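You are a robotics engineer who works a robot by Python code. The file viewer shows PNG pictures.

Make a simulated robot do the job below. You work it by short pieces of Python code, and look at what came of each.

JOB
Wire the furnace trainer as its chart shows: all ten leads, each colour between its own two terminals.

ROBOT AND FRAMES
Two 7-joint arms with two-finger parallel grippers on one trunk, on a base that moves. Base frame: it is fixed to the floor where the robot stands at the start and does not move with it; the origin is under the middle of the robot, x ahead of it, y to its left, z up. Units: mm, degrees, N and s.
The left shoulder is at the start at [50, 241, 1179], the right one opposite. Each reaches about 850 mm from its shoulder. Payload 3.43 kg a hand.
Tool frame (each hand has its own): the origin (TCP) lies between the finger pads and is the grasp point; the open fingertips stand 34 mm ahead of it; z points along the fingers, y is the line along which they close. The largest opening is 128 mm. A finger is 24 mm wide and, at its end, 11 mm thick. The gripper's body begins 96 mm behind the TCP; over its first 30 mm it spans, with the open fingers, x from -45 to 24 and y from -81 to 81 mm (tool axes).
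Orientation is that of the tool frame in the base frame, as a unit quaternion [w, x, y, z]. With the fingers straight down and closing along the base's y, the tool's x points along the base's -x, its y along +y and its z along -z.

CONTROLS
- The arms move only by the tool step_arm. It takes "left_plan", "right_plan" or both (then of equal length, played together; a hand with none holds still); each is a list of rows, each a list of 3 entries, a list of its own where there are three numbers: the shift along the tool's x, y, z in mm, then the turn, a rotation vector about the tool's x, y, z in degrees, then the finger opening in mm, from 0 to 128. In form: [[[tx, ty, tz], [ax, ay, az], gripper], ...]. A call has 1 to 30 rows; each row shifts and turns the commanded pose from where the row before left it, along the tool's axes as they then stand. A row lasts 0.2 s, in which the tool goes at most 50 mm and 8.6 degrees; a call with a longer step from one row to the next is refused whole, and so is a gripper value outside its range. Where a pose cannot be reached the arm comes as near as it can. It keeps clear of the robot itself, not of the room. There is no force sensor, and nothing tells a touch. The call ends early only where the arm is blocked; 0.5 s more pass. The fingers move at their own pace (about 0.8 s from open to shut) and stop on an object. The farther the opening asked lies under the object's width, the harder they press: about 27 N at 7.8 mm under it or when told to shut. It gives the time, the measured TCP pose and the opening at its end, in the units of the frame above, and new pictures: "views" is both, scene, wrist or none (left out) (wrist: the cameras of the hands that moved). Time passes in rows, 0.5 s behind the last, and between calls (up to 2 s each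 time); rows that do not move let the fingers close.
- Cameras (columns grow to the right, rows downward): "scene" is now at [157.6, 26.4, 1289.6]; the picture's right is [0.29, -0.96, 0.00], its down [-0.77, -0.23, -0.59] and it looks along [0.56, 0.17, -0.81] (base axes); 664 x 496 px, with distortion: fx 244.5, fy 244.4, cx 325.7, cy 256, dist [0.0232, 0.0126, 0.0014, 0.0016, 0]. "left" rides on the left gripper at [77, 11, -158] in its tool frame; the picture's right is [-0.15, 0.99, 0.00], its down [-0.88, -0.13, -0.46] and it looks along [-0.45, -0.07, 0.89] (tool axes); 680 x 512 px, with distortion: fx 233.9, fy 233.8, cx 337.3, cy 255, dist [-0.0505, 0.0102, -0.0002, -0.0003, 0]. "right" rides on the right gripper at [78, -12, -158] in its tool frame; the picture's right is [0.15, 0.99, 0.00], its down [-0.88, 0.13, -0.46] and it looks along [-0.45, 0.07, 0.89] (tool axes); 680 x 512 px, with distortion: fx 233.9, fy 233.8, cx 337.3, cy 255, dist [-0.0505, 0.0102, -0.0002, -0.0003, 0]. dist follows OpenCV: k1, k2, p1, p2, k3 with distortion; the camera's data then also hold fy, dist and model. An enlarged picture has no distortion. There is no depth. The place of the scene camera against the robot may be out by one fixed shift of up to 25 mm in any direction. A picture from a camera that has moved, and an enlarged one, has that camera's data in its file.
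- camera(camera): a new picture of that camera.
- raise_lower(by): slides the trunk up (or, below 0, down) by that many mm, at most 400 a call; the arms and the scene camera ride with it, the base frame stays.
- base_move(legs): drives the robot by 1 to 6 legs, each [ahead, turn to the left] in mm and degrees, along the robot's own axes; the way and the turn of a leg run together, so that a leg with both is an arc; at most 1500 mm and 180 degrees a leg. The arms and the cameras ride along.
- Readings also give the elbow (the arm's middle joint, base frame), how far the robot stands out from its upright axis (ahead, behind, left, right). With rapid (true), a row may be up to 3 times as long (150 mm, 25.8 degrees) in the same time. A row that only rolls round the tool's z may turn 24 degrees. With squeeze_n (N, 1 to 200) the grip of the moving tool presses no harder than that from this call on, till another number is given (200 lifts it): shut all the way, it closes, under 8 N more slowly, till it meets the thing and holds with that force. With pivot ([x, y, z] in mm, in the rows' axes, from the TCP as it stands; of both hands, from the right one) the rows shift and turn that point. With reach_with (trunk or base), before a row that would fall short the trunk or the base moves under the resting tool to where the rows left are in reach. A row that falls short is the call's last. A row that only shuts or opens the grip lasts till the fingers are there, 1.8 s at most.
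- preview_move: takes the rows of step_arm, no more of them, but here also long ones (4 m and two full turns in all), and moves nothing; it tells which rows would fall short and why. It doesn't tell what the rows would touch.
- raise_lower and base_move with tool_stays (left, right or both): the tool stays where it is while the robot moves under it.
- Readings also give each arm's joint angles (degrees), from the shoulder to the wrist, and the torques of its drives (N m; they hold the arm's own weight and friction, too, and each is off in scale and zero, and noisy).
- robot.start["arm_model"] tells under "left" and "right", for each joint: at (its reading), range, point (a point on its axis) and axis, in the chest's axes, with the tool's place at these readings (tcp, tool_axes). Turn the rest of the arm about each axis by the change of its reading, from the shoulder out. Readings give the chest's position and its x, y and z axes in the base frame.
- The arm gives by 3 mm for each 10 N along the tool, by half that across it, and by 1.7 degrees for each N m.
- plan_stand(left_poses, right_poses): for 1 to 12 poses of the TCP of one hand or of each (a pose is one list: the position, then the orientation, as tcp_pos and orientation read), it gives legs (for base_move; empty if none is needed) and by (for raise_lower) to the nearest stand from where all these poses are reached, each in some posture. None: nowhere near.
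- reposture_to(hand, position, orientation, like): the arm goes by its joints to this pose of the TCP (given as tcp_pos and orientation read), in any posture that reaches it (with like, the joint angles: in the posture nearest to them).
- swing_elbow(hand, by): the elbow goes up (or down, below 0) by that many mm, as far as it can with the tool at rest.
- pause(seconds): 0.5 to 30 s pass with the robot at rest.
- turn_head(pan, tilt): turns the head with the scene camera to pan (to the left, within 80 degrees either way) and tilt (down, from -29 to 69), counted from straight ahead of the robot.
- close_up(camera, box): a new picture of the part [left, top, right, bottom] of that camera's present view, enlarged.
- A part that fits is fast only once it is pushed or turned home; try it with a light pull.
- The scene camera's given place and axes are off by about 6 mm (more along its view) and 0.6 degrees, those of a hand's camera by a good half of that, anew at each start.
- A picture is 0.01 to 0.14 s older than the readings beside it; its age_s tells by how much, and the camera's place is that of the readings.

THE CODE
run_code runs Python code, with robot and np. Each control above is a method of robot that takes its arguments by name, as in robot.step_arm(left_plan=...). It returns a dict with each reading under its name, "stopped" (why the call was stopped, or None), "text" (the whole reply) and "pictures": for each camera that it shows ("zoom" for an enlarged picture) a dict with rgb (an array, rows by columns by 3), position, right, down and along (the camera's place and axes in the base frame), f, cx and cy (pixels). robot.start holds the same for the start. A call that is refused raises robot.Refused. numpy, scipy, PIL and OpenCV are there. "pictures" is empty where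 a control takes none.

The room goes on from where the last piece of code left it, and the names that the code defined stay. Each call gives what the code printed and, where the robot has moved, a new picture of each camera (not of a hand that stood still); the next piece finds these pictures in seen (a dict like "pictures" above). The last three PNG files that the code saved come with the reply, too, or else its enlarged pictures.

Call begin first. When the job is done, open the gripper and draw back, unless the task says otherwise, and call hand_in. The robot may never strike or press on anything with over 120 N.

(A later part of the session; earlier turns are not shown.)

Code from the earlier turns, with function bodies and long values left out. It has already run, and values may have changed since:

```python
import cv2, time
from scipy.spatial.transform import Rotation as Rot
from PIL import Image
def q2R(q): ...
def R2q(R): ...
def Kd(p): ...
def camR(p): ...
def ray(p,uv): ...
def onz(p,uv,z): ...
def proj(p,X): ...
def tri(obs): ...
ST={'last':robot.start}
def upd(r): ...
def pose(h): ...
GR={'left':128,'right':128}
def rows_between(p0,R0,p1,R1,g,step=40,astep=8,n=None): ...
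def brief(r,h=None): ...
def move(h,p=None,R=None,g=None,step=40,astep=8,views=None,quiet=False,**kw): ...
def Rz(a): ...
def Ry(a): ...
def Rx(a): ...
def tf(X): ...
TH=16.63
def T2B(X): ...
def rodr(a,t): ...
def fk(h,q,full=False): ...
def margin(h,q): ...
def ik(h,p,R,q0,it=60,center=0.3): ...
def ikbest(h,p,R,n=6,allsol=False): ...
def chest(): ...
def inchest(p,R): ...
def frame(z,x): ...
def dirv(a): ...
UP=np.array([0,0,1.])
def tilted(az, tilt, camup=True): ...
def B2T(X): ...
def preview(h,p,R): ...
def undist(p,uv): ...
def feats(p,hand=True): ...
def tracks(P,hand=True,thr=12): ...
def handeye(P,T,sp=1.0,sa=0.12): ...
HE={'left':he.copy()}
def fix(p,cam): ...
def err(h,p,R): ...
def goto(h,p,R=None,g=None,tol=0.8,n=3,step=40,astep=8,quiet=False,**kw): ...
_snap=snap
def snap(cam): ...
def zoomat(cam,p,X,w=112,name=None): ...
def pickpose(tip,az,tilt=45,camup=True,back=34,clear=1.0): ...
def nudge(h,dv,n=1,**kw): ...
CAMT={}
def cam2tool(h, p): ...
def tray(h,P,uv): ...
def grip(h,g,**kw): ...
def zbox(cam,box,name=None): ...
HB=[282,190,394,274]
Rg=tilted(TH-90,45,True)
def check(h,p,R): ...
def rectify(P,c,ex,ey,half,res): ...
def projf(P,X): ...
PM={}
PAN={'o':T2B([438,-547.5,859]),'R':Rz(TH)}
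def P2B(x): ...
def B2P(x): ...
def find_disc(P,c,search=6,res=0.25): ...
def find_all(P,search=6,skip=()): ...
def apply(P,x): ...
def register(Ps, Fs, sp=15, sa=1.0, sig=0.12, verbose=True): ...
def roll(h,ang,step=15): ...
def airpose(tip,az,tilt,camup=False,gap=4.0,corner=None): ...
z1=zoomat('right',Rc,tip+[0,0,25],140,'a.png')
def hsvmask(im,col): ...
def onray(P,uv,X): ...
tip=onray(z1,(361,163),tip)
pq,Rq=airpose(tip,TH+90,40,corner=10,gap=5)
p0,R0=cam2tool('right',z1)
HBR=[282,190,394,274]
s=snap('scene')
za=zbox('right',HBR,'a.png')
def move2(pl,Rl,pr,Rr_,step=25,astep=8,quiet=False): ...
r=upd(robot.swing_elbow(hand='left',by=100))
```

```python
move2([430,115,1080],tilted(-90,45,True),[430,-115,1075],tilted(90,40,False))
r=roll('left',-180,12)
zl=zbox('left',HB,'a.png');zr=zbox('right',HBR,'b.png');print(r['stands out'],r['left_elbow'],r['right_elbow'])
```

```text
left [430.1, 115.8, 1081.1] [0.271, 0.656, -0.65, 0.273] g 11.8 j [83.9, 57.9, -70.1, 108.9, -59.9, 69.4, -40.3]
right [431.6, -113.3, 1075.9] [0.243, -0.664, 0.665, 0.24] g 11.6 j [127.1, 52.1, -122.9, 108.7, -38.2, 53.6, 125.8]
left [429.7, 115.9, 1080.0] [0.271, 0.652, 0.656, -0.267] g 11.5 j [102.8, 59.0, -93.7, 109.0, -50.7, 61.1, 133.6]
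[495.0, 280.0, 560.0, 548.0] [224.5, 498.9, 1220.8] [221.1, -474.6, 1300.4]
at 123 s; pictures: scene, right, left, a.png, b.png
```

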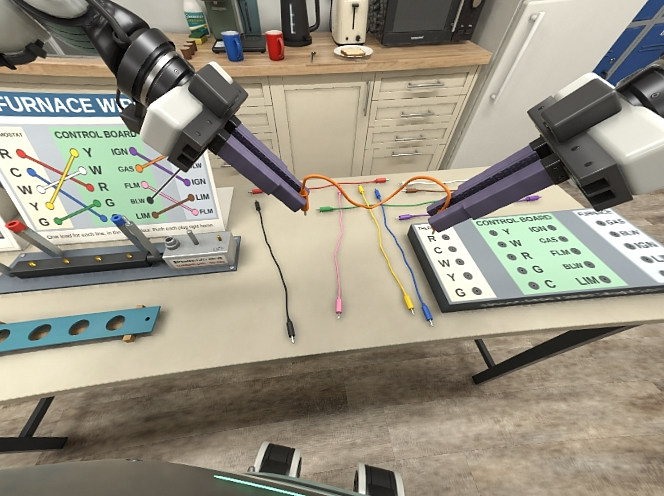

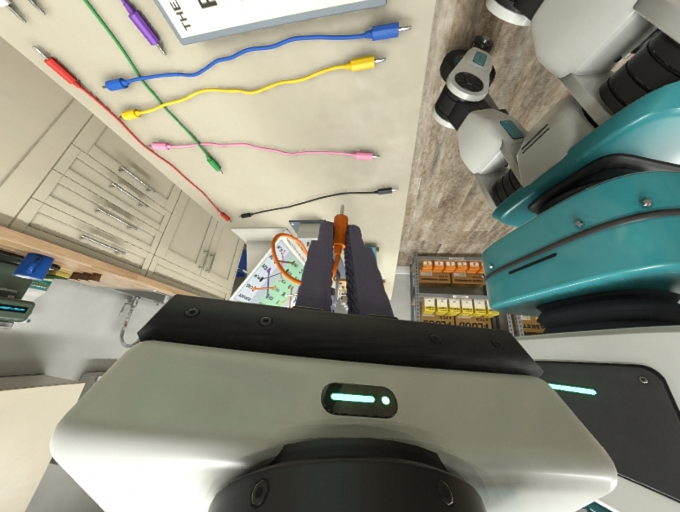

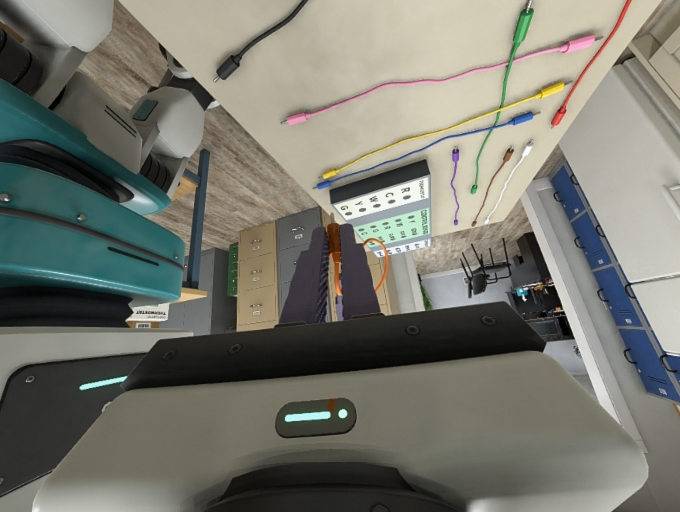

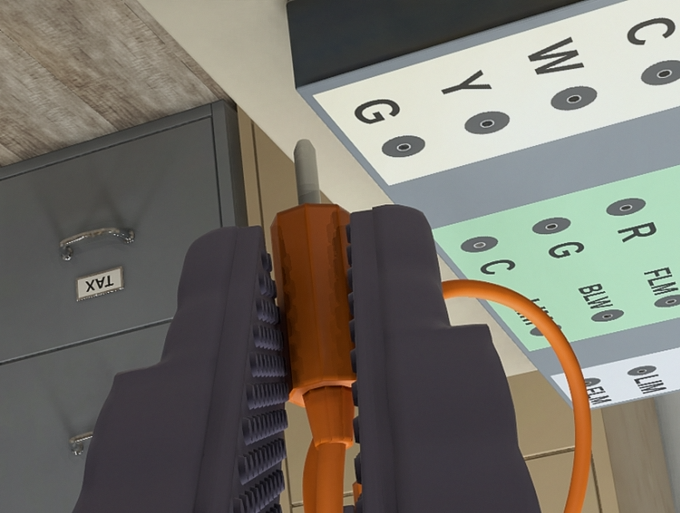

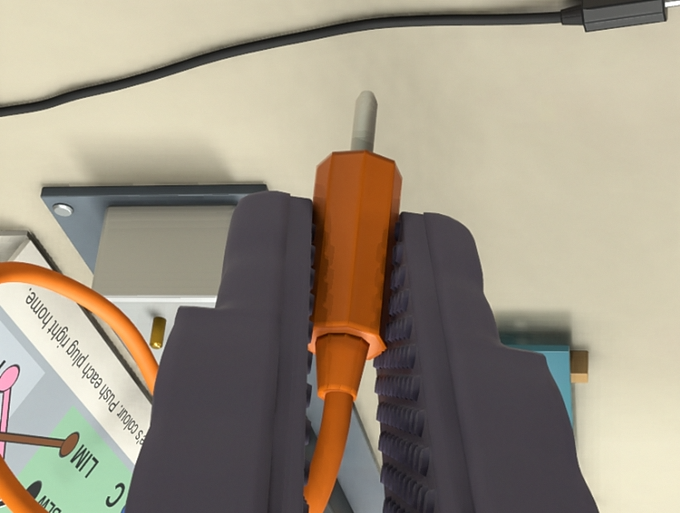

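```python
r=upd(robot.base_move(legs=[[0,-73.5]]));print(r['stopped'],r['robot x, y, heading'],r['stands out'])
Image.fromarray(snap('right')['rgb']).save('a.png');Image.fromarray(snap('left')['rgb']).save('b.png')
```

```text
None [3.1, -3.2, -74.1] [496.0, 280.0, 561.0, 548.0]
at 126 s; pictures: scene, right, left, a.png, b.png
```

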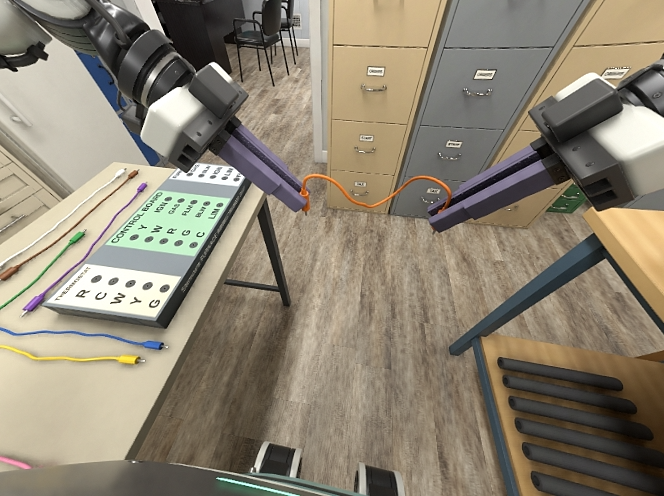

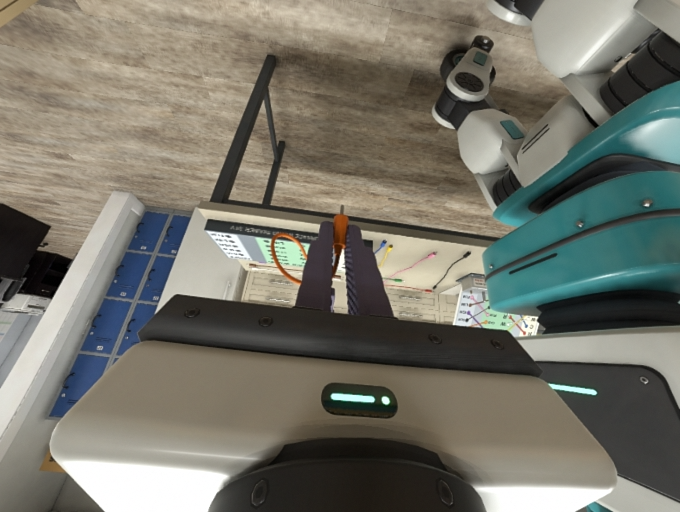

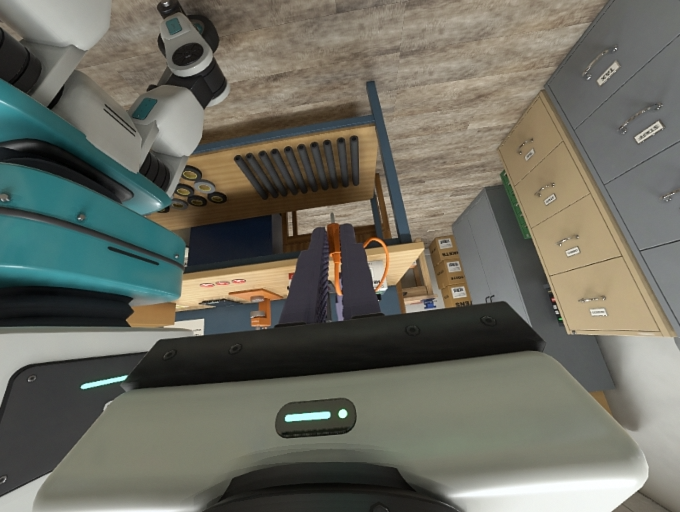

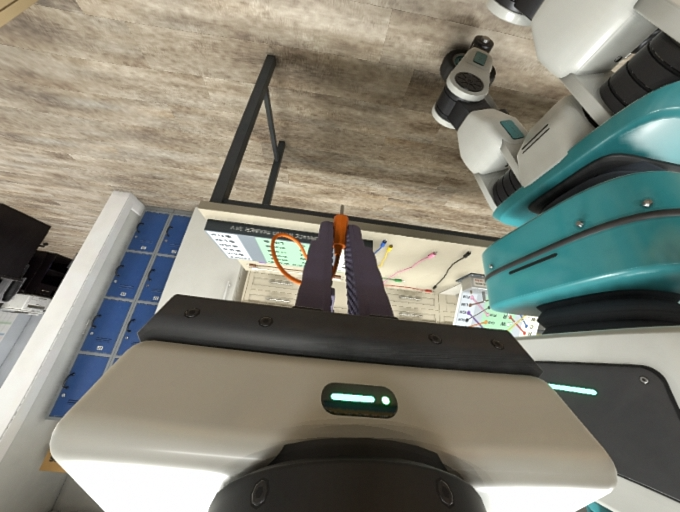

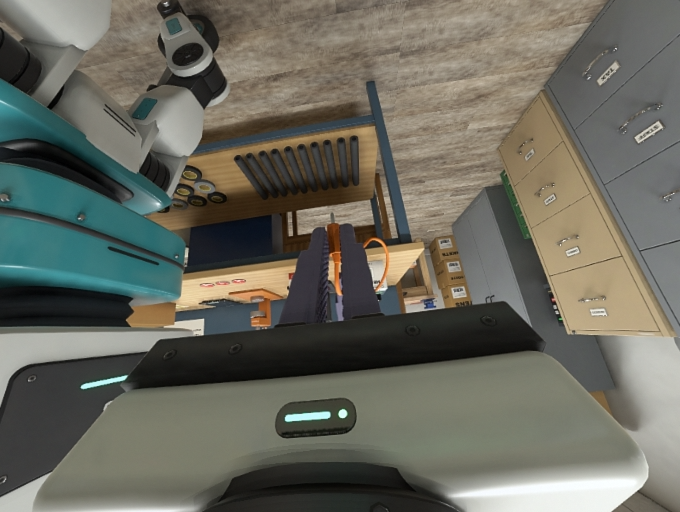

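```python
r=upd(robot.base_move(legs=[[510,0]]));print(r['stopped'],r['robot x, y, heading'])
hd=r['robot x, y, heading'][2]
r=upd(robot.base_move(legs=[[0,16.9-hd]]));print(r['stopped'],r['robot x, y, heading'],B2T(r['robot x, y, heading'][:2]+[0]))
r=upd(robot.turn_head(pan=0,tilt=52))
```

```text
None [144.3, -499.9, -73.6]
None [141.6, -497.6, 15.5] [  -6.73 -517.31    0.  ]
at 135 s; pictures: scene, right, left
```

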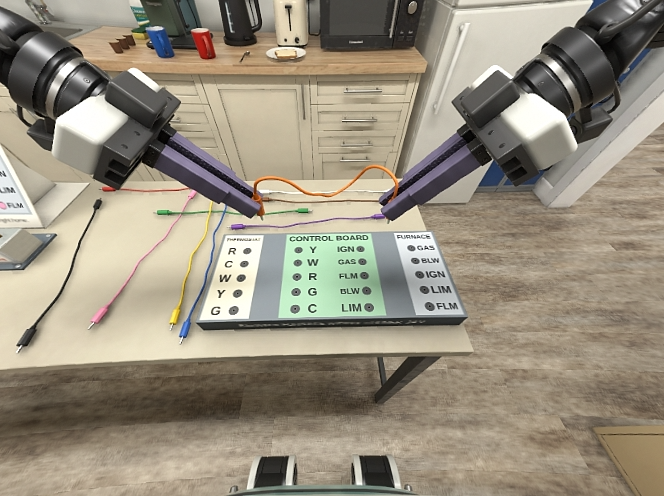

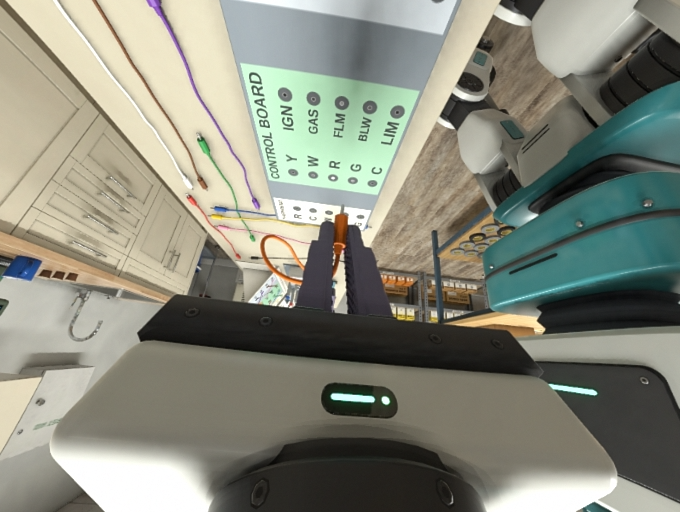

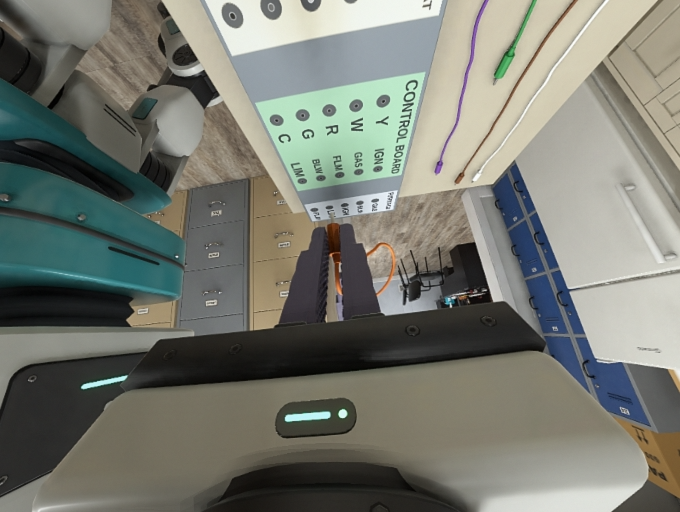

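```python
def shots(cam,boxes):
    P=snap(cam);return [P]+[zbox(cam,b) for b in boxes]
SS=shots('scene',[[210,225,340,322],[330,225,460,322]])
SL=shots('left',[[250,70,410,190]]);SR=shots('right',[[260,80,420,200]])
for n,Ps in(('scene',SS),('left',SL),('right',SR)):
    Fs=[find_all(P,14) for P in Ps];print(n,np.mean([f['d'] for f in Fs[0].values()],0));x=register(Ps,Fs)
    Q=[apply(P,x) for P in Ps];Fs=[find_all(P,3) for P in Q];x2=register(Q,Fs);Q=[apply(P,x2) for P in Q]
    for P in Q[1:]: print({k:f['d'].round(2).tolist() for k,f in find_all(P,3).items()})
    print(B2P(Q[0]['position']),B2P(Ps[0]['position']))
Image.fromarray(SS[2]['rgb']).save('a.png')
```

```text
scene [-4.1  -0.84]
reg [20, 10, 10] [-0.9  -3.81  1.54  0.   -0.06  0.02] rms 1.71
reg [20, 10, 10] [ 0.01 -0.01 -0.   -0.   -0.    0.  ] rms 1.7
{'T.R': [-0.26, -0.16], 'T.C': [-0.1, -0.16], 'T.W': [-0.1, -0.17], 'T.Y': [-0.06, -0.17], 'T.G': [-0.18, -0.17], 'CL.Y': [-0.27, -0.1], 'CL.W': [-0.12, -0.08], 'CL.R': [-0.11, -0.08], 'CL.G': [-0.09, -0.08], 'CL.C': [-0.19, -0.09]}
{'CR.IGN': [-0.25, -0.14], 'CR.GAS': [-0.1, -0.13], 'CR.FLM': [-0.09, -0.15], 'CR.BLW': [-0.08, -0.14], 'CR.LIM': [-0.18, -0.14], 'F.GAS': [-0.25, -0.08], 'F.BLW': [-0.11, -0.06], 'F.IGN': [-0.11, -0.08], 'F.LIM': [-0.1, -0.08], 'F.FLM': [-0.19, -0.07]}
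[-279.73   17.35  426.17] [-283.71   16.56  425.04]
left [-3.09 -2.1 ]
reg [17, 10] [-1.39 -2.43 -0.17 -0.01  0.58 -0.11] rms 1.76
reg [17, 10] [-0.01  0.02  0.    0.    0.    0.  ] rms 1.75
{'CL.Y': [-0.07, -0.07], 'CL.W': [0.09, -0.08], 'CL.R': [0.13, -0.1], 'CL.G': [0.17, -0.11], 'CL.C': [0.11, -0.14], 'CR.IGN': [0.17, -0.45], 'CR.GAS': [0.28, -0.44], 'CR.FLM': [0.28, -0.42], 'CR.BLW': [0.29, -0.43], 'CR.LIM': [0.19, -0.42]}
[  5.5  302.26 274.86] [  6.54 301.23 277.24]
right [-1.6  0.7]
reg [14, 10] [-5.08 -2.01 -0.72 -0.14  0.5  -0.14] rms 1.69
reg [14, 10] [-0.   -0.03 -0.   -0.   -0.   -0.  ] rms 1.69
{'CL.Y': [-0.3, 0.18], 'CL.W': [-0.16, 0.21], 'CL.R': [-0.17, 0.23], 'CL.G': [-0.18, 0.25], 'CL.C': [-0.34, 0.27], 'CR.IGN': [-0.17, 0.07], 'CR.GAS': [-0.02, 0.06], 'CR.FLM': [-0.01, 0.06], 'CR.BLW': [-0.02, 0.04], 'CR.LIM': [-0.18, 0.03]}
[  -1.99 -263.43  289.2 ] [  -7.31 -262.43  290.32]
at 135 s; pictures: a.png
```

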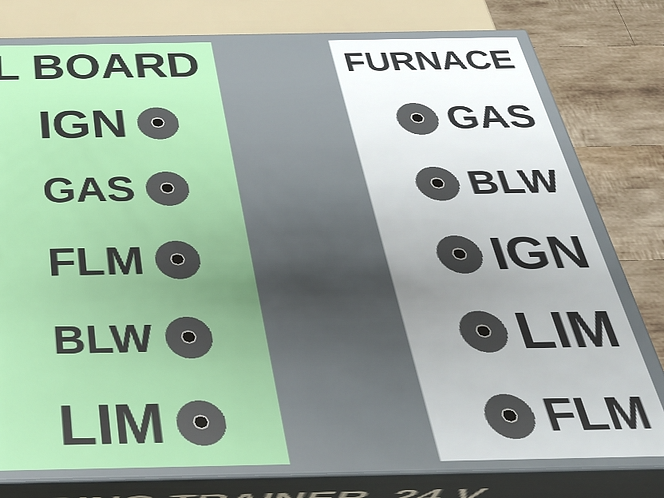

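```python
def fitpanel(Qs,Ps):
    # Qs registered pictures, Ps the same as read: move the panel so that the cameras stand where read
    o=[];yaw=[]
    for Q,P in zip(Qs,Ps):
        Rd=camR(P)@camR(Q).T;o.append(P['position']+Rd@(PAN['o']-Q['position']));yaw.append(np.degrees(Rot.from_matrix(Rd).as_rotvec()))
    return np.array(o),np.array(yaw)
def regshots(Ps,search=6,verbose=False,**kw):
    Fs=[find_all(P,search) for P in Ps];x=register(Ps,Fs,verbose=verbose,**kw);return [apply(P,x) for P in Ps],x,Fs
QL,_,_=regshots(SL);QR,_,_=regshots(SR)
o,yw=fitpanel([QL[0],QR[0]],[SL[0],SR[0]]);print(B2P(o),yw)
PAN['o']=o.mean(0);PAN['R']=Rz(yw[:,2].mean())@PAN['R'];AZ=np.degrees(np.arctan2(PAN['R'][1,0],PAN['R'][0,0]));print(PAN['o'],AZ)
def Pd(v): return PAN['R']@np.array(v,float)
def regscene(search=10):
    P=_snap('scene');P=fix(P,'scene');Q,x,Fs=regshots([P],search)
    R=camR(P)@Rot.from_rotvec(np.radians(x[3:])).as_matrix()
    HE['scene']=HE['scene']+x;print('scene reg',len(Fs[0]),x);return Q[0]
s=regscene()
print(B2P(pose('left')[0]),B2P(pose('right')[0]))
Rl=tilted(AZ-90,45,False);Rq=tilted(AZ+90,40,False)
move2(P2B([36,-20,130]),Rl,P2B([60,-200,130]),Rq)
s=snap('scene')
zs1=zoomat('scene',s,pose('left')[0]+Pd([0,-20,-25]),110,'a.png');zs2=zoomat('scene',s,pose('right')[0]+Pd([0,20,-25]),110,'b.png')
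```

```text
[[-2.32 -0.55  1.96]
 [-2.51  0.51  0.7 ]] [[ 0.06  0.08 -0.58]
 [-0.06 -0.1  -0.53]]
[ 574.56 -398.15  859.83] 16.32649515402024
scene reg 20 [-3.13 -3.01 -0.88 -0.08  0.29  0.45]
[ -7.65 130.98 220.07] [-12.7  -96.16 215.27]
left [613.4, -407.7, 991.2] [0.305, 0.554, 0.74, -0.23] g 11.5 j [93.6, 31.9, -99.3, 95.9, -61.3, 43.5, 141.7]
right [687.5, -573.2, 991.1] [-0.204, 0.751, -0.566, -0.271] g 10.9 j [110.6, 54.0, -122.3, 86.2, -36.4, 62.3, 101.4]
at 137 s; pictures: scene, right, left, a.png, b.png
```

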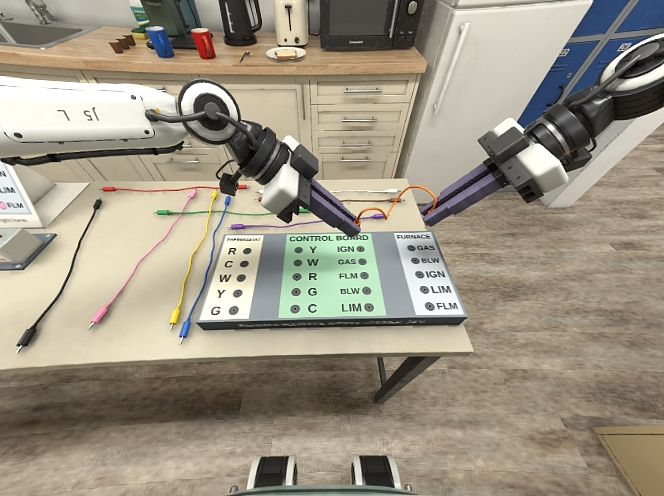

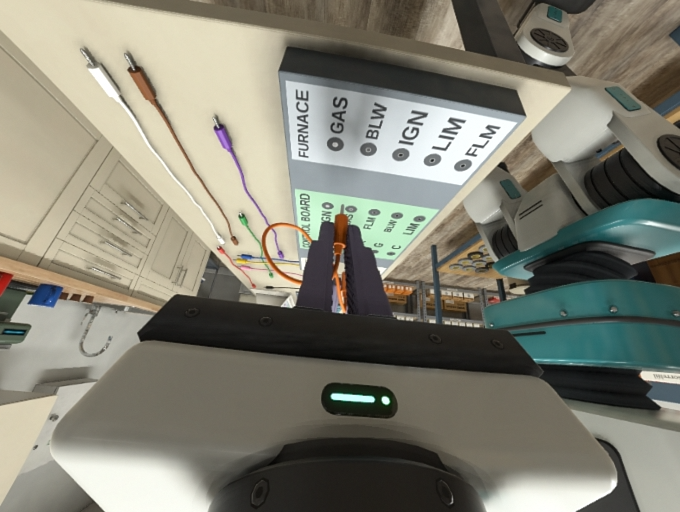

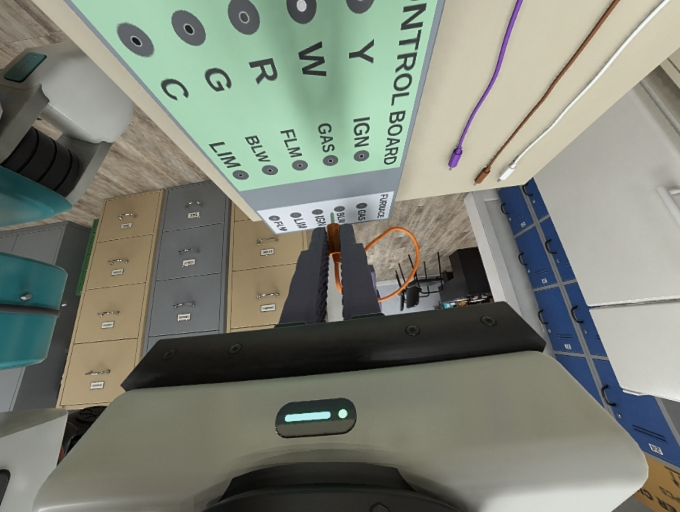

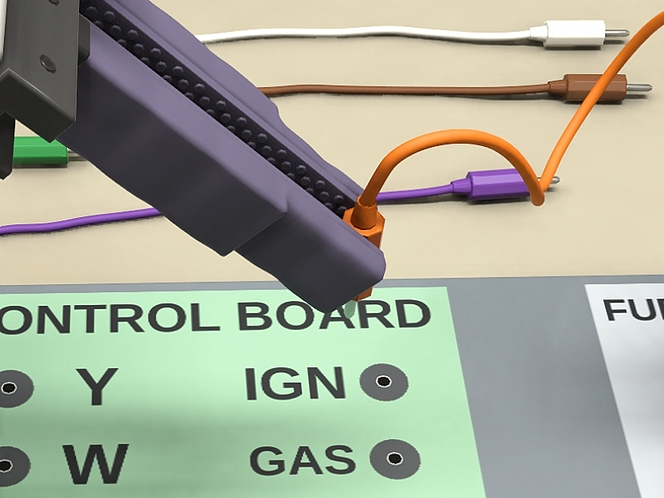

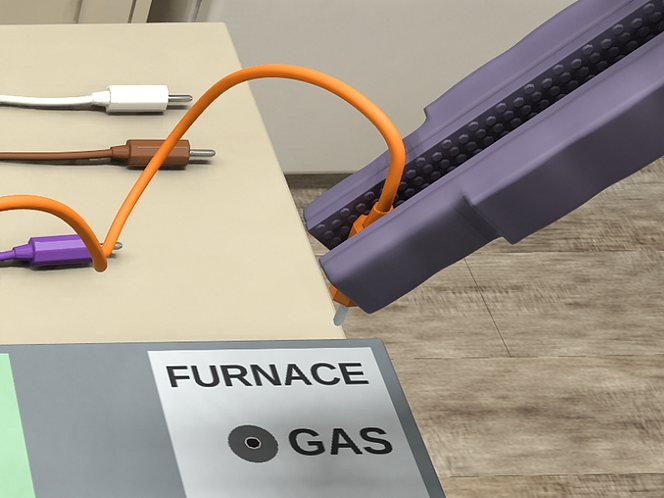

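```python
def reg_hand(h,box=None,extra=(),verbose=True):
    Ps=[snap(h),zbox(h,box or HB)]+[zbox(h,b) for b in extra]
    Q,x,Fs=regshots(Ps,6,sp=2,sa=0.3);
    if verbose: print(h,[len(F) for F in Fs],x)
    return Q,Ps
QL,PL=reg_hand('left',extra=[[225,140,395,268]]);QR,PR=reg_hand('right',extra=[[315,115,485,243]])
Image.fromarray(QL[1]['rgb']).save('a.png');Image.fromarray(QR[1]['rgb']).save('b.png')
QS,x,Fs=regshots([s,zs1,zs2,zbox('scene',[280,235,445,325])],4,verbose=True)
```

```text
left [14, 4, 10] [ 1.07  0.25 -0.59 -0.02 -0.08 -0.06]
right [12, 5, 10] [ 0.48 -0.32 -0.22 -0.13 -0.2   0.15]
reg [20, 4, 1, 15] [-0.84  1.18  0.36  0.18  0.06 -0.05] rms 1.5
at 137 s; pictures: a.png, b.png
```

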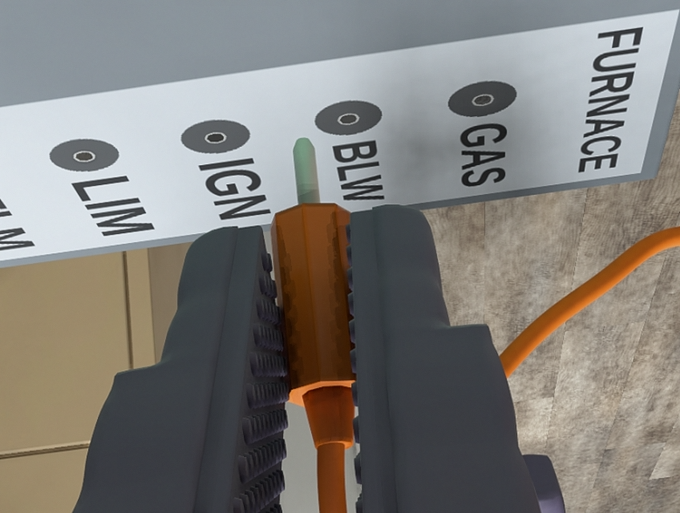

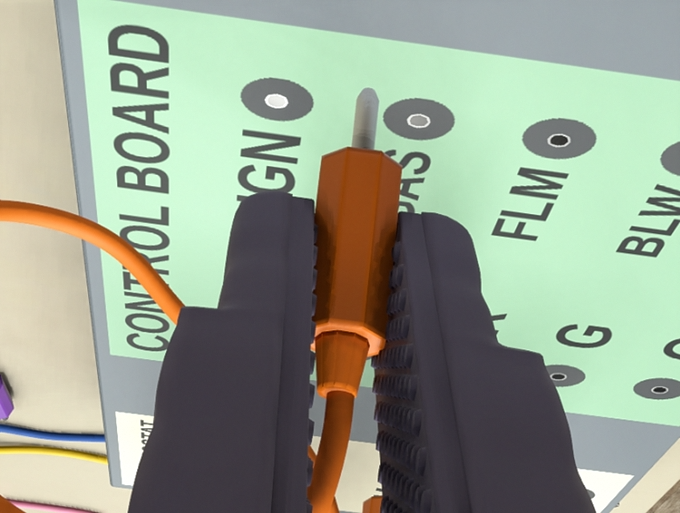

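```python
def cam_xyz(P,X): return (np.array(X)-P['position'])@camR(P)
def from_cam(P,x): return P['position']+camR(P)@np.array(x)
PL_PIN,PL_BODY,PL_REL=14.5,42.0,50.0
def plug_lines(tip,a,side):
    # a: unit vector from the cable end to the tip
    u=np.array(side)-a*(a@side);u/=np.linalg.norm(u);v=np.cross(a,u);out=[]
    def ring(s,r,n,ph=0): 
        t=np.radians(ph)+np.arange(n+1)*2*np.pi/n;return tip-a*s+r*(np.cos(t)[:,None]*u+np.sin(t)[:,None]*v)
    out+=[ring(PL_PIN,6.8,8,22.5),ring(PL_BODY,6.8,8,22.5),ring(PL_REL,3,12),ring(3,2,12),np.array([tip,tip-a*PL_REL])]
    return out
def overlay(P,lines,name=None,crop=None,sc=2,col=(0,255,255)):
    im=cv2.resize(P['rgb'],None,fx=sc,fy=sc,interpolation=cv2.INTER_CUBIC)
    for L in lines:
        uv=(projf(P,L)+0.5)*sc-0.5;cv2.polylines(im,[np.round(uv*16).astype(np.int32)],False,col,1,cv2.LINE_AA,4)
    if crop is not None:
        c,w,h=crop;u,v=(projf(P,c)[0]*sc).astype(int);im=np.pad(im,((h,h),(w,w),(0,0)))[v+h-h//2:v+h+h//2,u+w-w//2:u+w+w//2]
    if name: Image.fromarray(im).save(name)
    return im
HOLD={}
ims=[]
for h,Q,Sz,(t1,r1),(t2,r2) in[('left',QL[1],QS[1],((303,138),(333,443)),((348,316),(367,203))),('right',QR[1],QS[2],((368,88),(340,388)),((339,323),(382,210)))]:
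    t,e=tri([(Q,t1),(Sz,t2)]);r_,e2=tri([(Q,r1),(Sz,r2)]);t=onray(Q,t1,t);r_=onray(Q,r1,r_);a=(t-r_)/np.linalg.norm(t-r_)
    p0,R0=cam2tool(h,Q);print(h,B2P(t),e,e2,np.linalg.norm(t-r_),'axis',a@PAN['R'],'tool',R0.T@(t-p0),R0.T@a)
    HOLD[h]=(cam_xyz(Q,t),a@camR(Q))
    L=plug_lines(t,a,R0[:,1]);ims+=[overlay(Q,L,crop=(t-a*25,300,700)),overlay(Sz,L,crop=(t-a*25,300,700),sc=3)]
Image.fromarray(np.hstack(ims)).save('a.png')
```

```text
left [ 33.19 -45.72  79.96] [0.3, 0.3] [0.5, 0.5] 49.45040900729494 axis [ 0.01  0.01 -1.  ] tool [14.52 -0.09 55.6 ] [0.71 0.01 0.7 ]
right [  58.07 -188.56   77.62] [0.1, 0.1] [0.1, 0.1] 48.65447172171579 axis [ 0.01 -0.06 -1.  ] tool [23.82  0.9  48.76] [ 0.69 -0.01  0.73]
at 137 s; pictures: a.png
```

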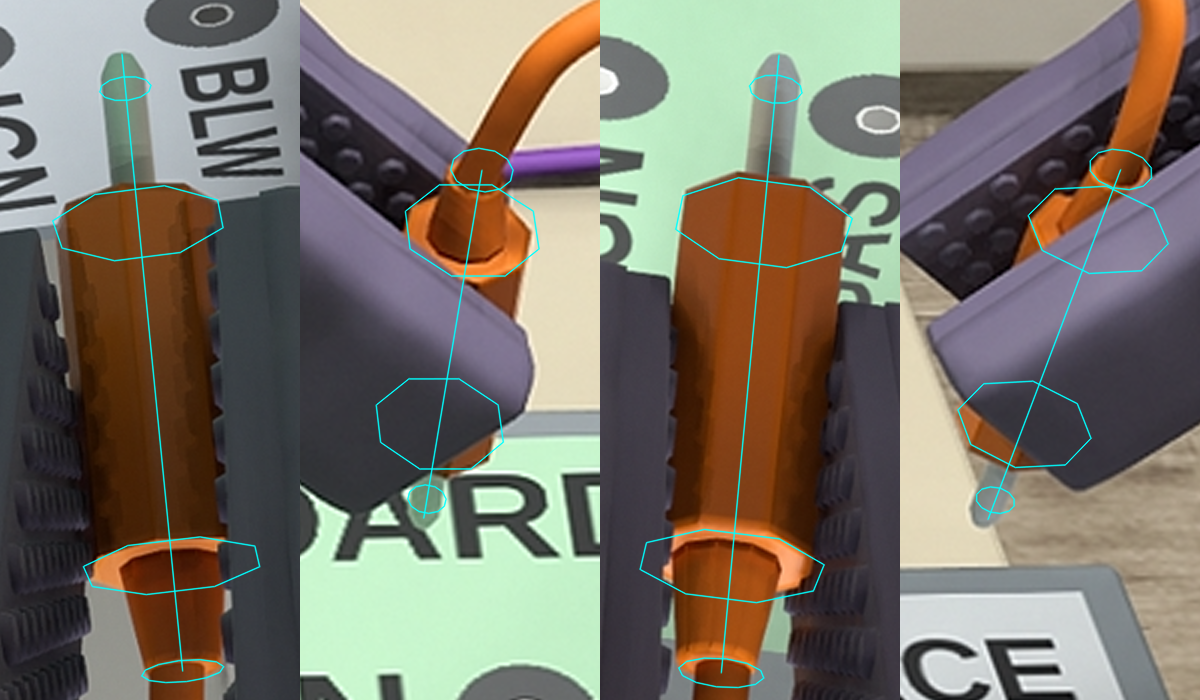

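```python
PL_PIN,PL_BODY,PL_REL=14.0,41.5,49.5
def hold_tool(h):
    Rct,cct=CAMT[h];t,a=HOLD[h];return cct+Rct@t,Rct@a
def align_rot(a,b):
    c=np.cross(a,b);s_=np.linalg.norm(c);return np.eye(3) if s_<1e-9 else Rot.from_rotvec(c/s_*np.arctan2(s_,a@b)).as_matrix()
def ins_pose(h,tipP,R):
    t,a=hold_tool(h);R=align_rot(R@a,-UP)@R;return P2B(tipP)-R@t,R
def tip_state(h,verbose=False,name=None,sock=None):
    Q,Ps=reg_hand(h,extra=[[245,125,435,268]],verbose=verbose);t=from_cam(Q[1],HOLD[h][0]);a=camR(Q[1])@HOLD[h][1]
    tp=B2P(t);loc=None
    if sock:
        f=find_disc(Q[1],P2B(PM[sock]),2)
        if f and f['n']>40: loc=f['d'];tp[:2]-=loc
    if name:
        L=plug_lines(t,a,camR(Q[1])[:,0])
        if sock:
            c=P2B(PM[sock]+(np.r_[loc,0] if loc is not None else 0));tt=np.linspace(0,2*np.pi,25)
            L+=[c+r_*(np.cos(tt)[:,None]*PAN['R'][:,0]+np.sin(tt)[:,None]*PAN['R'][:,1]) for r_ in(2.6,9.05)]
        overlay(Q[1],L,name,sc=1)
    return tp,a@PAN['R'],Q,loc
def nudge_pivot(h,dv,rotv,tip_t):
    p0,R0=pose(h);dR=Rot.from_rotvec(rotv).as_matrix();dv=np.array(dv)+R0@tip_t-dR@R0@tip_t
    return upd(robot.step_arm(**{h+'_plan':[[[float(x) for x in R0.T@dv],[float(x) for x in np.degrees(R0.T@rotv)],float(GR[h])]]}))
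def servo(h,sock,z,tol=0.3,n=6,name='a.png',off=(0,0)):
    for i in range(n):
        tp,a,Q,loc=tip_state(h,name=name,sock=sock);e=PM[sock]+[off[0],off[1],z]-tp;rv=np.cross(a,[0,0,-1.])
        print(' ',h,'tip-sock',tp-PM[sock],'lean',np.degrees(a[:2]).round(1),'loc',loc)
        if np.linalg.norm(e[:2])<tol and abs(e[2])<1.0 and np.degrees(np.linalg.norm(rv))<1.0: break
        if i==n-1: break
        assert np.linalg.norm(e)<45
        if np.degrees(np.linalg.norm(rv))<0.6: rv=rv*0
        nudge_pivot(h,Pd(e),Pd(rv),hold_tool(h)[0]);robot.pause(seconds=0.5)
    return tp,Q
pl,Rl=ins_pose('left',PM['CR.GAS']+[0,0,20],Rl);pr,Rq=ins_pose('right',PM['F.GAS']+[0,-20,50],Rq)
move2(pl,Rl,pr,Rq,step=15)
tp,Q=servo('left','CR.GAS',5)
s=snap('scene');zs1=zoomat('scene',s,P2B(PM['CR.GAS']+[0,0,15]),110,'b.png')
```

```text
left [622.2, -426.8, 929.5] [0.308, 0.552, 0.739, -0.232] g 11.5 j [86.8, 27.2, -101.6, 91.0, -64.0, 38.1, 138.6]
right [708.0, -588.0, 962.8] [-0.22, 0.746, -0.555, -0.296] g 10.9 j [102.8, 53.2, -119.8, 77.2, -31.8, 64.9, 91.5]
  left tip-sock [ 0.82  2.84 18.5 ] lean [0.3 0.3] loc [ 0.11 -0.3 ]
  left tip-sock [-1.11 -0.16  5.05] lean [-0.1 -0.1] loc None
  left tip-sock [-0.28 -0.3   4.96] lean [-0.2 -0.1] loc None
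  left tip-sock [0.78 0.75 4.91] lean [-0.2 -0.1] loc None
  left tip-sock [-0.16  0.83  4.9 ] lean [-0.1 -0.1] loc None
  left tip-sock [-0.2  -0.24  4.85] lean [-0.2 -0.1] loc None
at 143 s; pictures: scene, right, left, a.png, b.png
```

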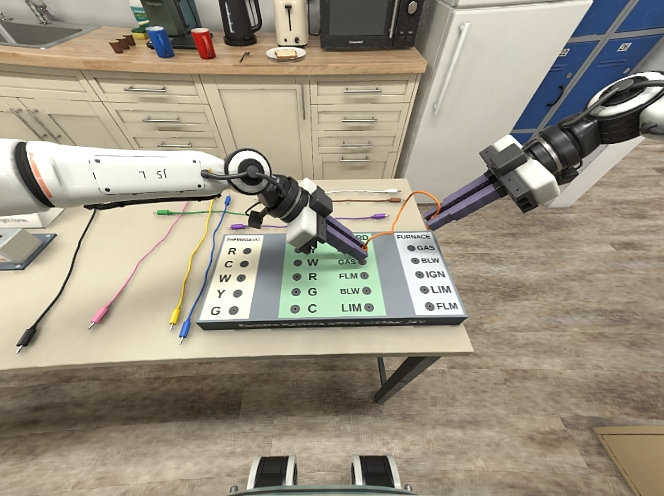

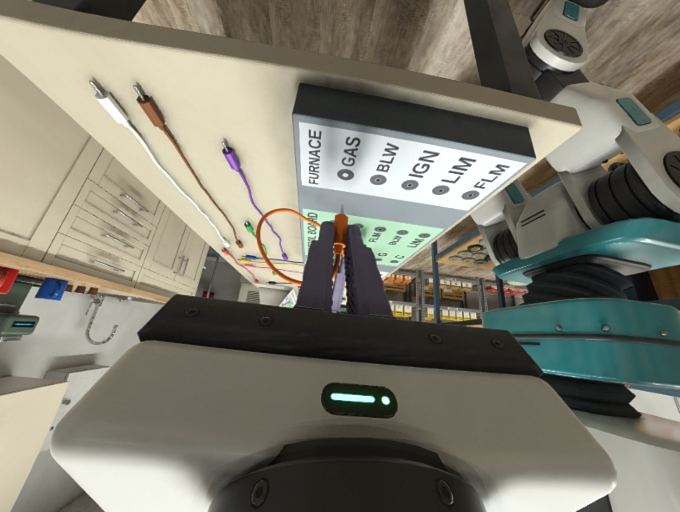

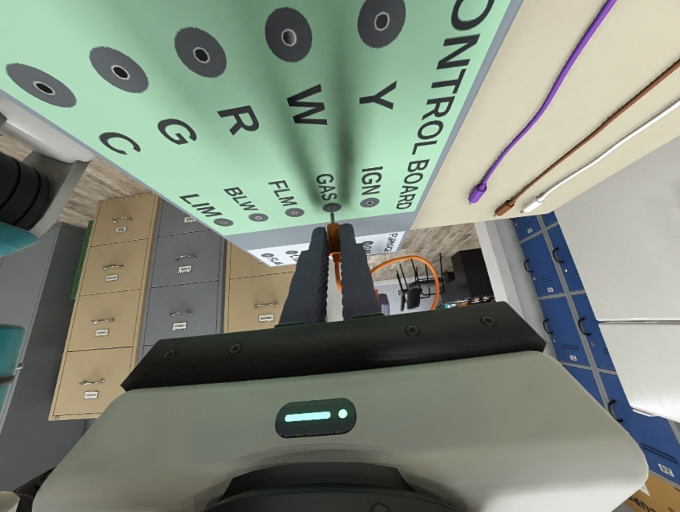

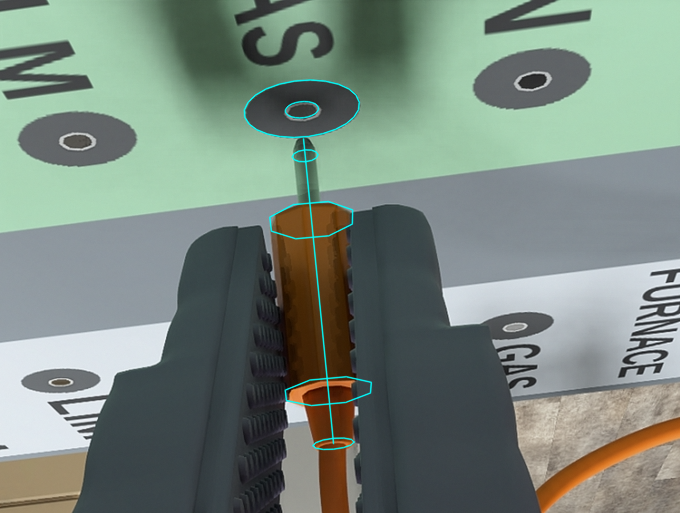

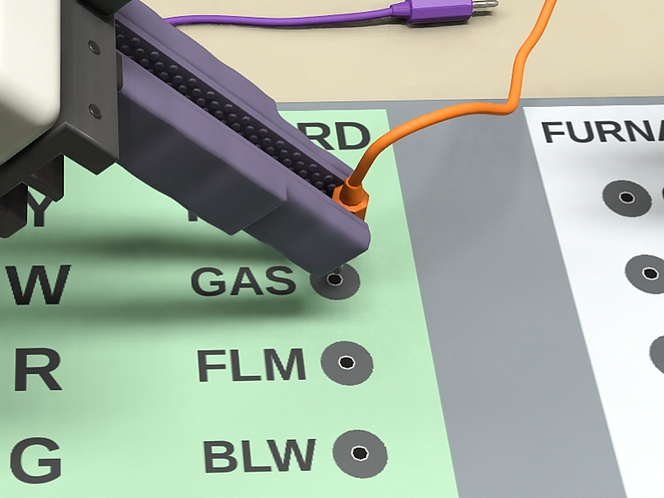

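```python
def tq(h,n=3):
    o=[]
    for i in range(n):
        o.append(upd(robot.pause(seconds=0.5))[h+'_joint torques'])
    return np.mean(o,0)
def force(h,dt):
    r=ST['last'];p,R,pts,axs=fk(h,r[h+'_joint angles'],True);t=p+R@np.array([10,0,40.]);C=chest()[1]
    J=np.cross(axs,t-pts)/1000;w=1/np.array([.4,.4,.4,.3,.08,.08,.05])
    return -(C@np.linalg.lstsq(J*w[:,None],dt*w,rcond=None)[0])@PAN['R']
def push_step(h,sock,dz,T0,name='a.png'):
    nudge(h,[0,0,-dz],max(1,int(abs(dz)/2)));T=tq(h,2);tp,a,Q,loc=tip_state(h,name=name,sock=None)
    print(' tip',tp-PM[sock],'lean',np.degrees(a[:2]).round(1),'F',force(h,T-T0).round(1),'g',ST['last'][h+'_grip_width']);return tp-PM[sock],force(h,T-T0)
T0=tq('left')
for dz in(3,3,3,3):
    e,F=push_step('left','CR.GAS',dz,T0)
    if F[2]>12: break
```

```text
tip [-0.15 -0.18  1.86] lean [-0.1 -0.1] F [-0.   0.1  0. ] g 11.5
 tip [-0.18 -0.21 -1.16] lean [-0.1 -0.1] F [0.1 0.4 0.3] g 11.5
 tip [ 0.16 -0.13 -3.49] lean [-0.  -0.2] F [0.9 0.1 2.1] g 11.5
 tip [ 0.19 -0.14 -7.25] lean [-0.  0.] F [0.  0.2 3.7] g 11.5
at 151 s; pictures: scene, left, a.png
```

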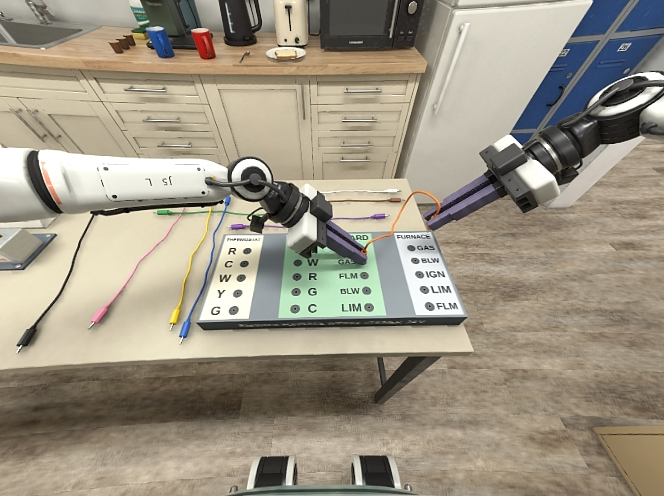

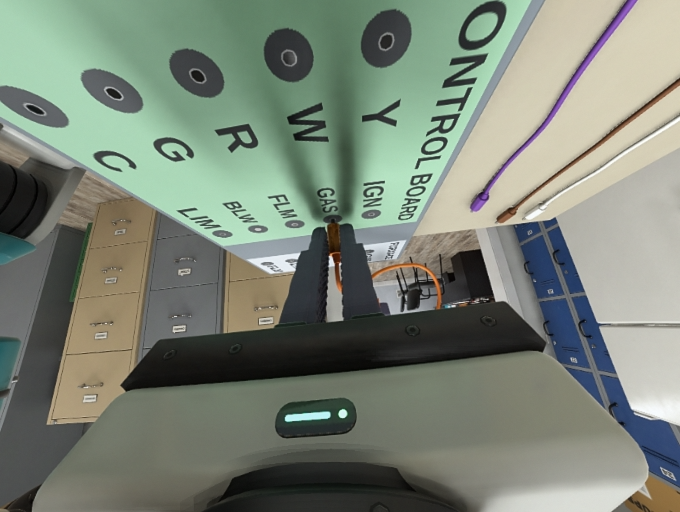

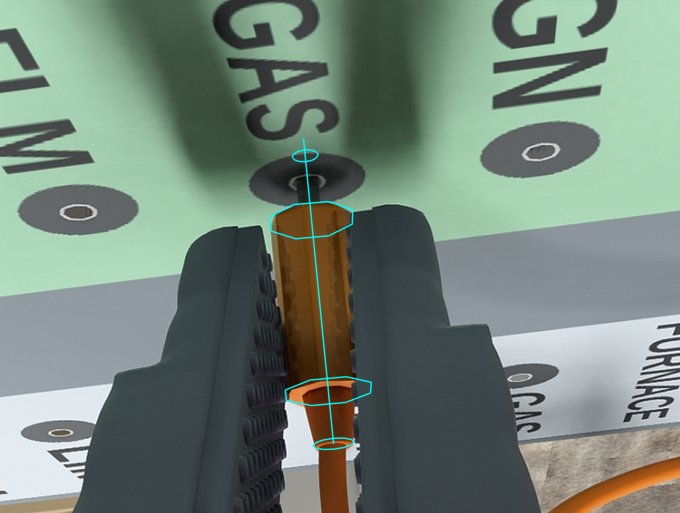

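```python
for dz in(3,2,1.5,1.5,1.5,1.5):
    e,F=push_step('left','CR.GAS',dz,T0)
    if F[2]>14: break
```

```text
tip [ 0.19 -0.15 -7.96] lean [-0.  -0.1] F [-0.5  0.6  5.2] g 11.5
 tip [ 0.2  -0.14 -8.56] lean [-0.  -0.1] F [-0.9  0.9  7. ] g 11.5
 tip [ 0.2  -0.17 -9.16] lean [-0.  -0.2] F [-1.4  1.3  8.7] g 11.5
 tip [ 0.2  -0.19 -9.83] lean [ 0.1 -0.4] F [-0.6  1.2 10.1] g 11.5
 tip [  0.19  -0.21 -13.02] lean [-0.  -0.3] F [-1.   1.1  8.3] g 11.5
 tip [  0.19  -0.22 -13.92] lean [ 0.1 -0.3] F [-0.1  1.1  8.4] g 11.5
at 159 s; pictures: scene, left, a.png
```

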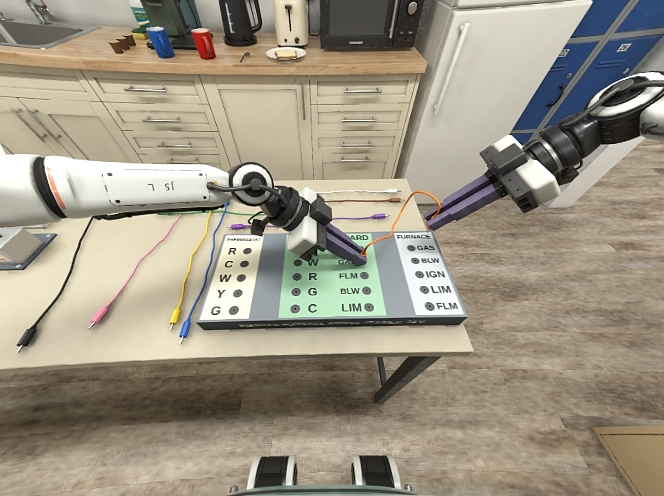

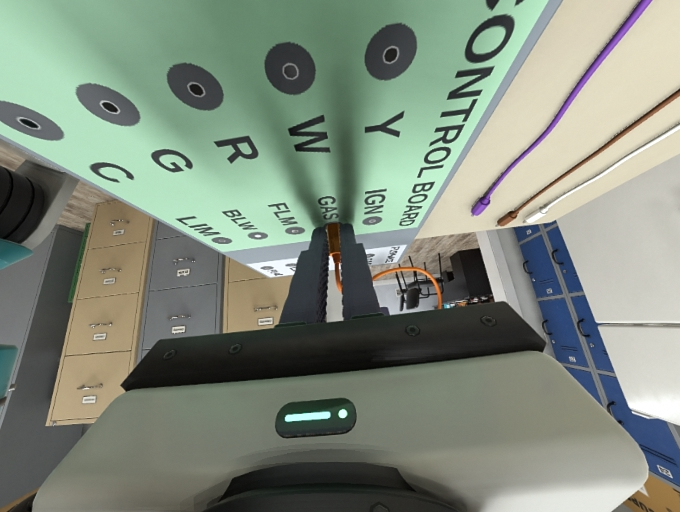

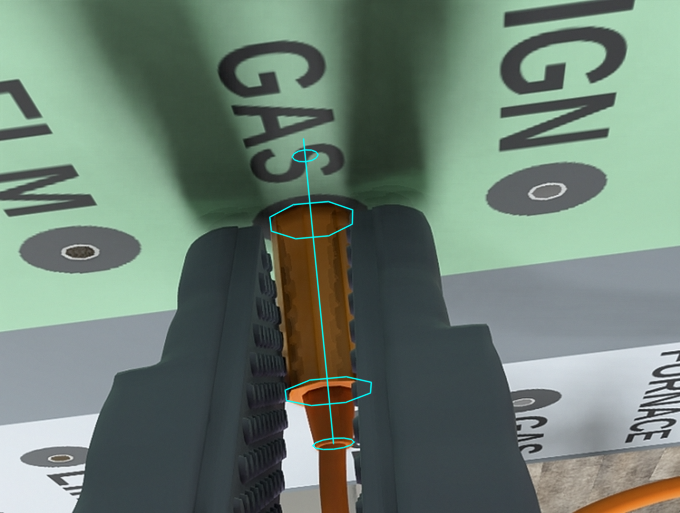

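```python
for dz in(1.5,1.5,1.5):
    e,F=push_step('left','CR.GAS',dz,T0)
    if F[2]>15: break
```

```text
tip [  0.2   -0.25 -13.94] lean [ 0.2 -0.4] F [-0.5  1.5 10.8] g 11.5
 tip [  0.2   -0.28 -13.95] lean [ 0.2 -0.5] F [-1.   2.1 12.6] g 11.5
 tip [  0.21  -0.34 -13.96] lean [ 0.1 -0.6] F [-3.   2.9 15.9] g 11.5
at 164 s; pictures: scene, a.png
```

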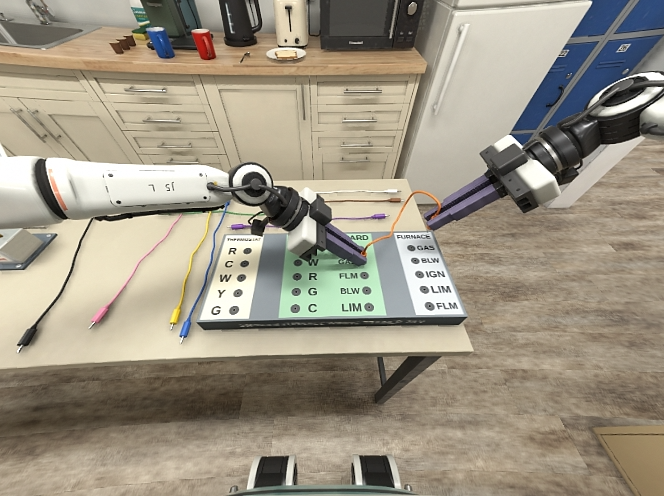

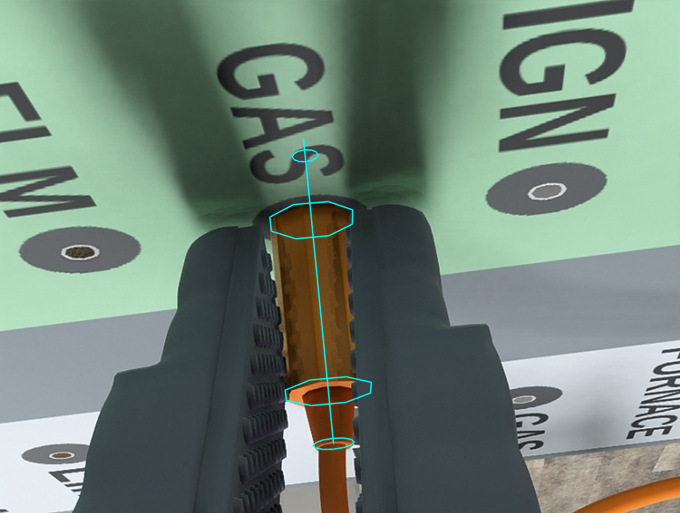

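```python
e,F=push_step('left','CR.GAS',-8,T0)
grip('left',26);robot.pause(seconds=0.5)
zbox('left',HB,'b.png')
r=nudge('left',Pd([0,35,25]),4);r=nudge('left',Pd([0,70,70]),4)
pr,Rq=ins_pose('right',PM['F.GAS']+[0,0,18],Rq);move('right',pr,Rq,step=12)
tp,Q=servo('right','F.GAS',5,tol=0.45)
s=snap('scene');zs1=zoomat('scene',s,P2B([60,-128,20]),150,'c.png')
```

```text
tip [  0.18  -0.27 -13.98] lean [-0.1  0.1] F [0.1 0.3 3.5] g 11.5
right [701.4, -571.5, 928.8] [-0.218, 0.742, -0.559, -0.299] g 10.9 j [98.8, 51.4, -119.8, 78.2, -31.9, 60.0, 91.3]
  right tip-sock [-0.71 -1.62 16.52] lean [-0.4  0.1] loc None
  right tip-sock [-0.71 -0.53  6.38] lean [-0.3  0.2] loc None
  right tip-sock [0.2  0.35 4.8 ] lean [-0.3  0.2] loc None
at 173 s; pictures: scene, right, left, b.png, a.png, c.png
```

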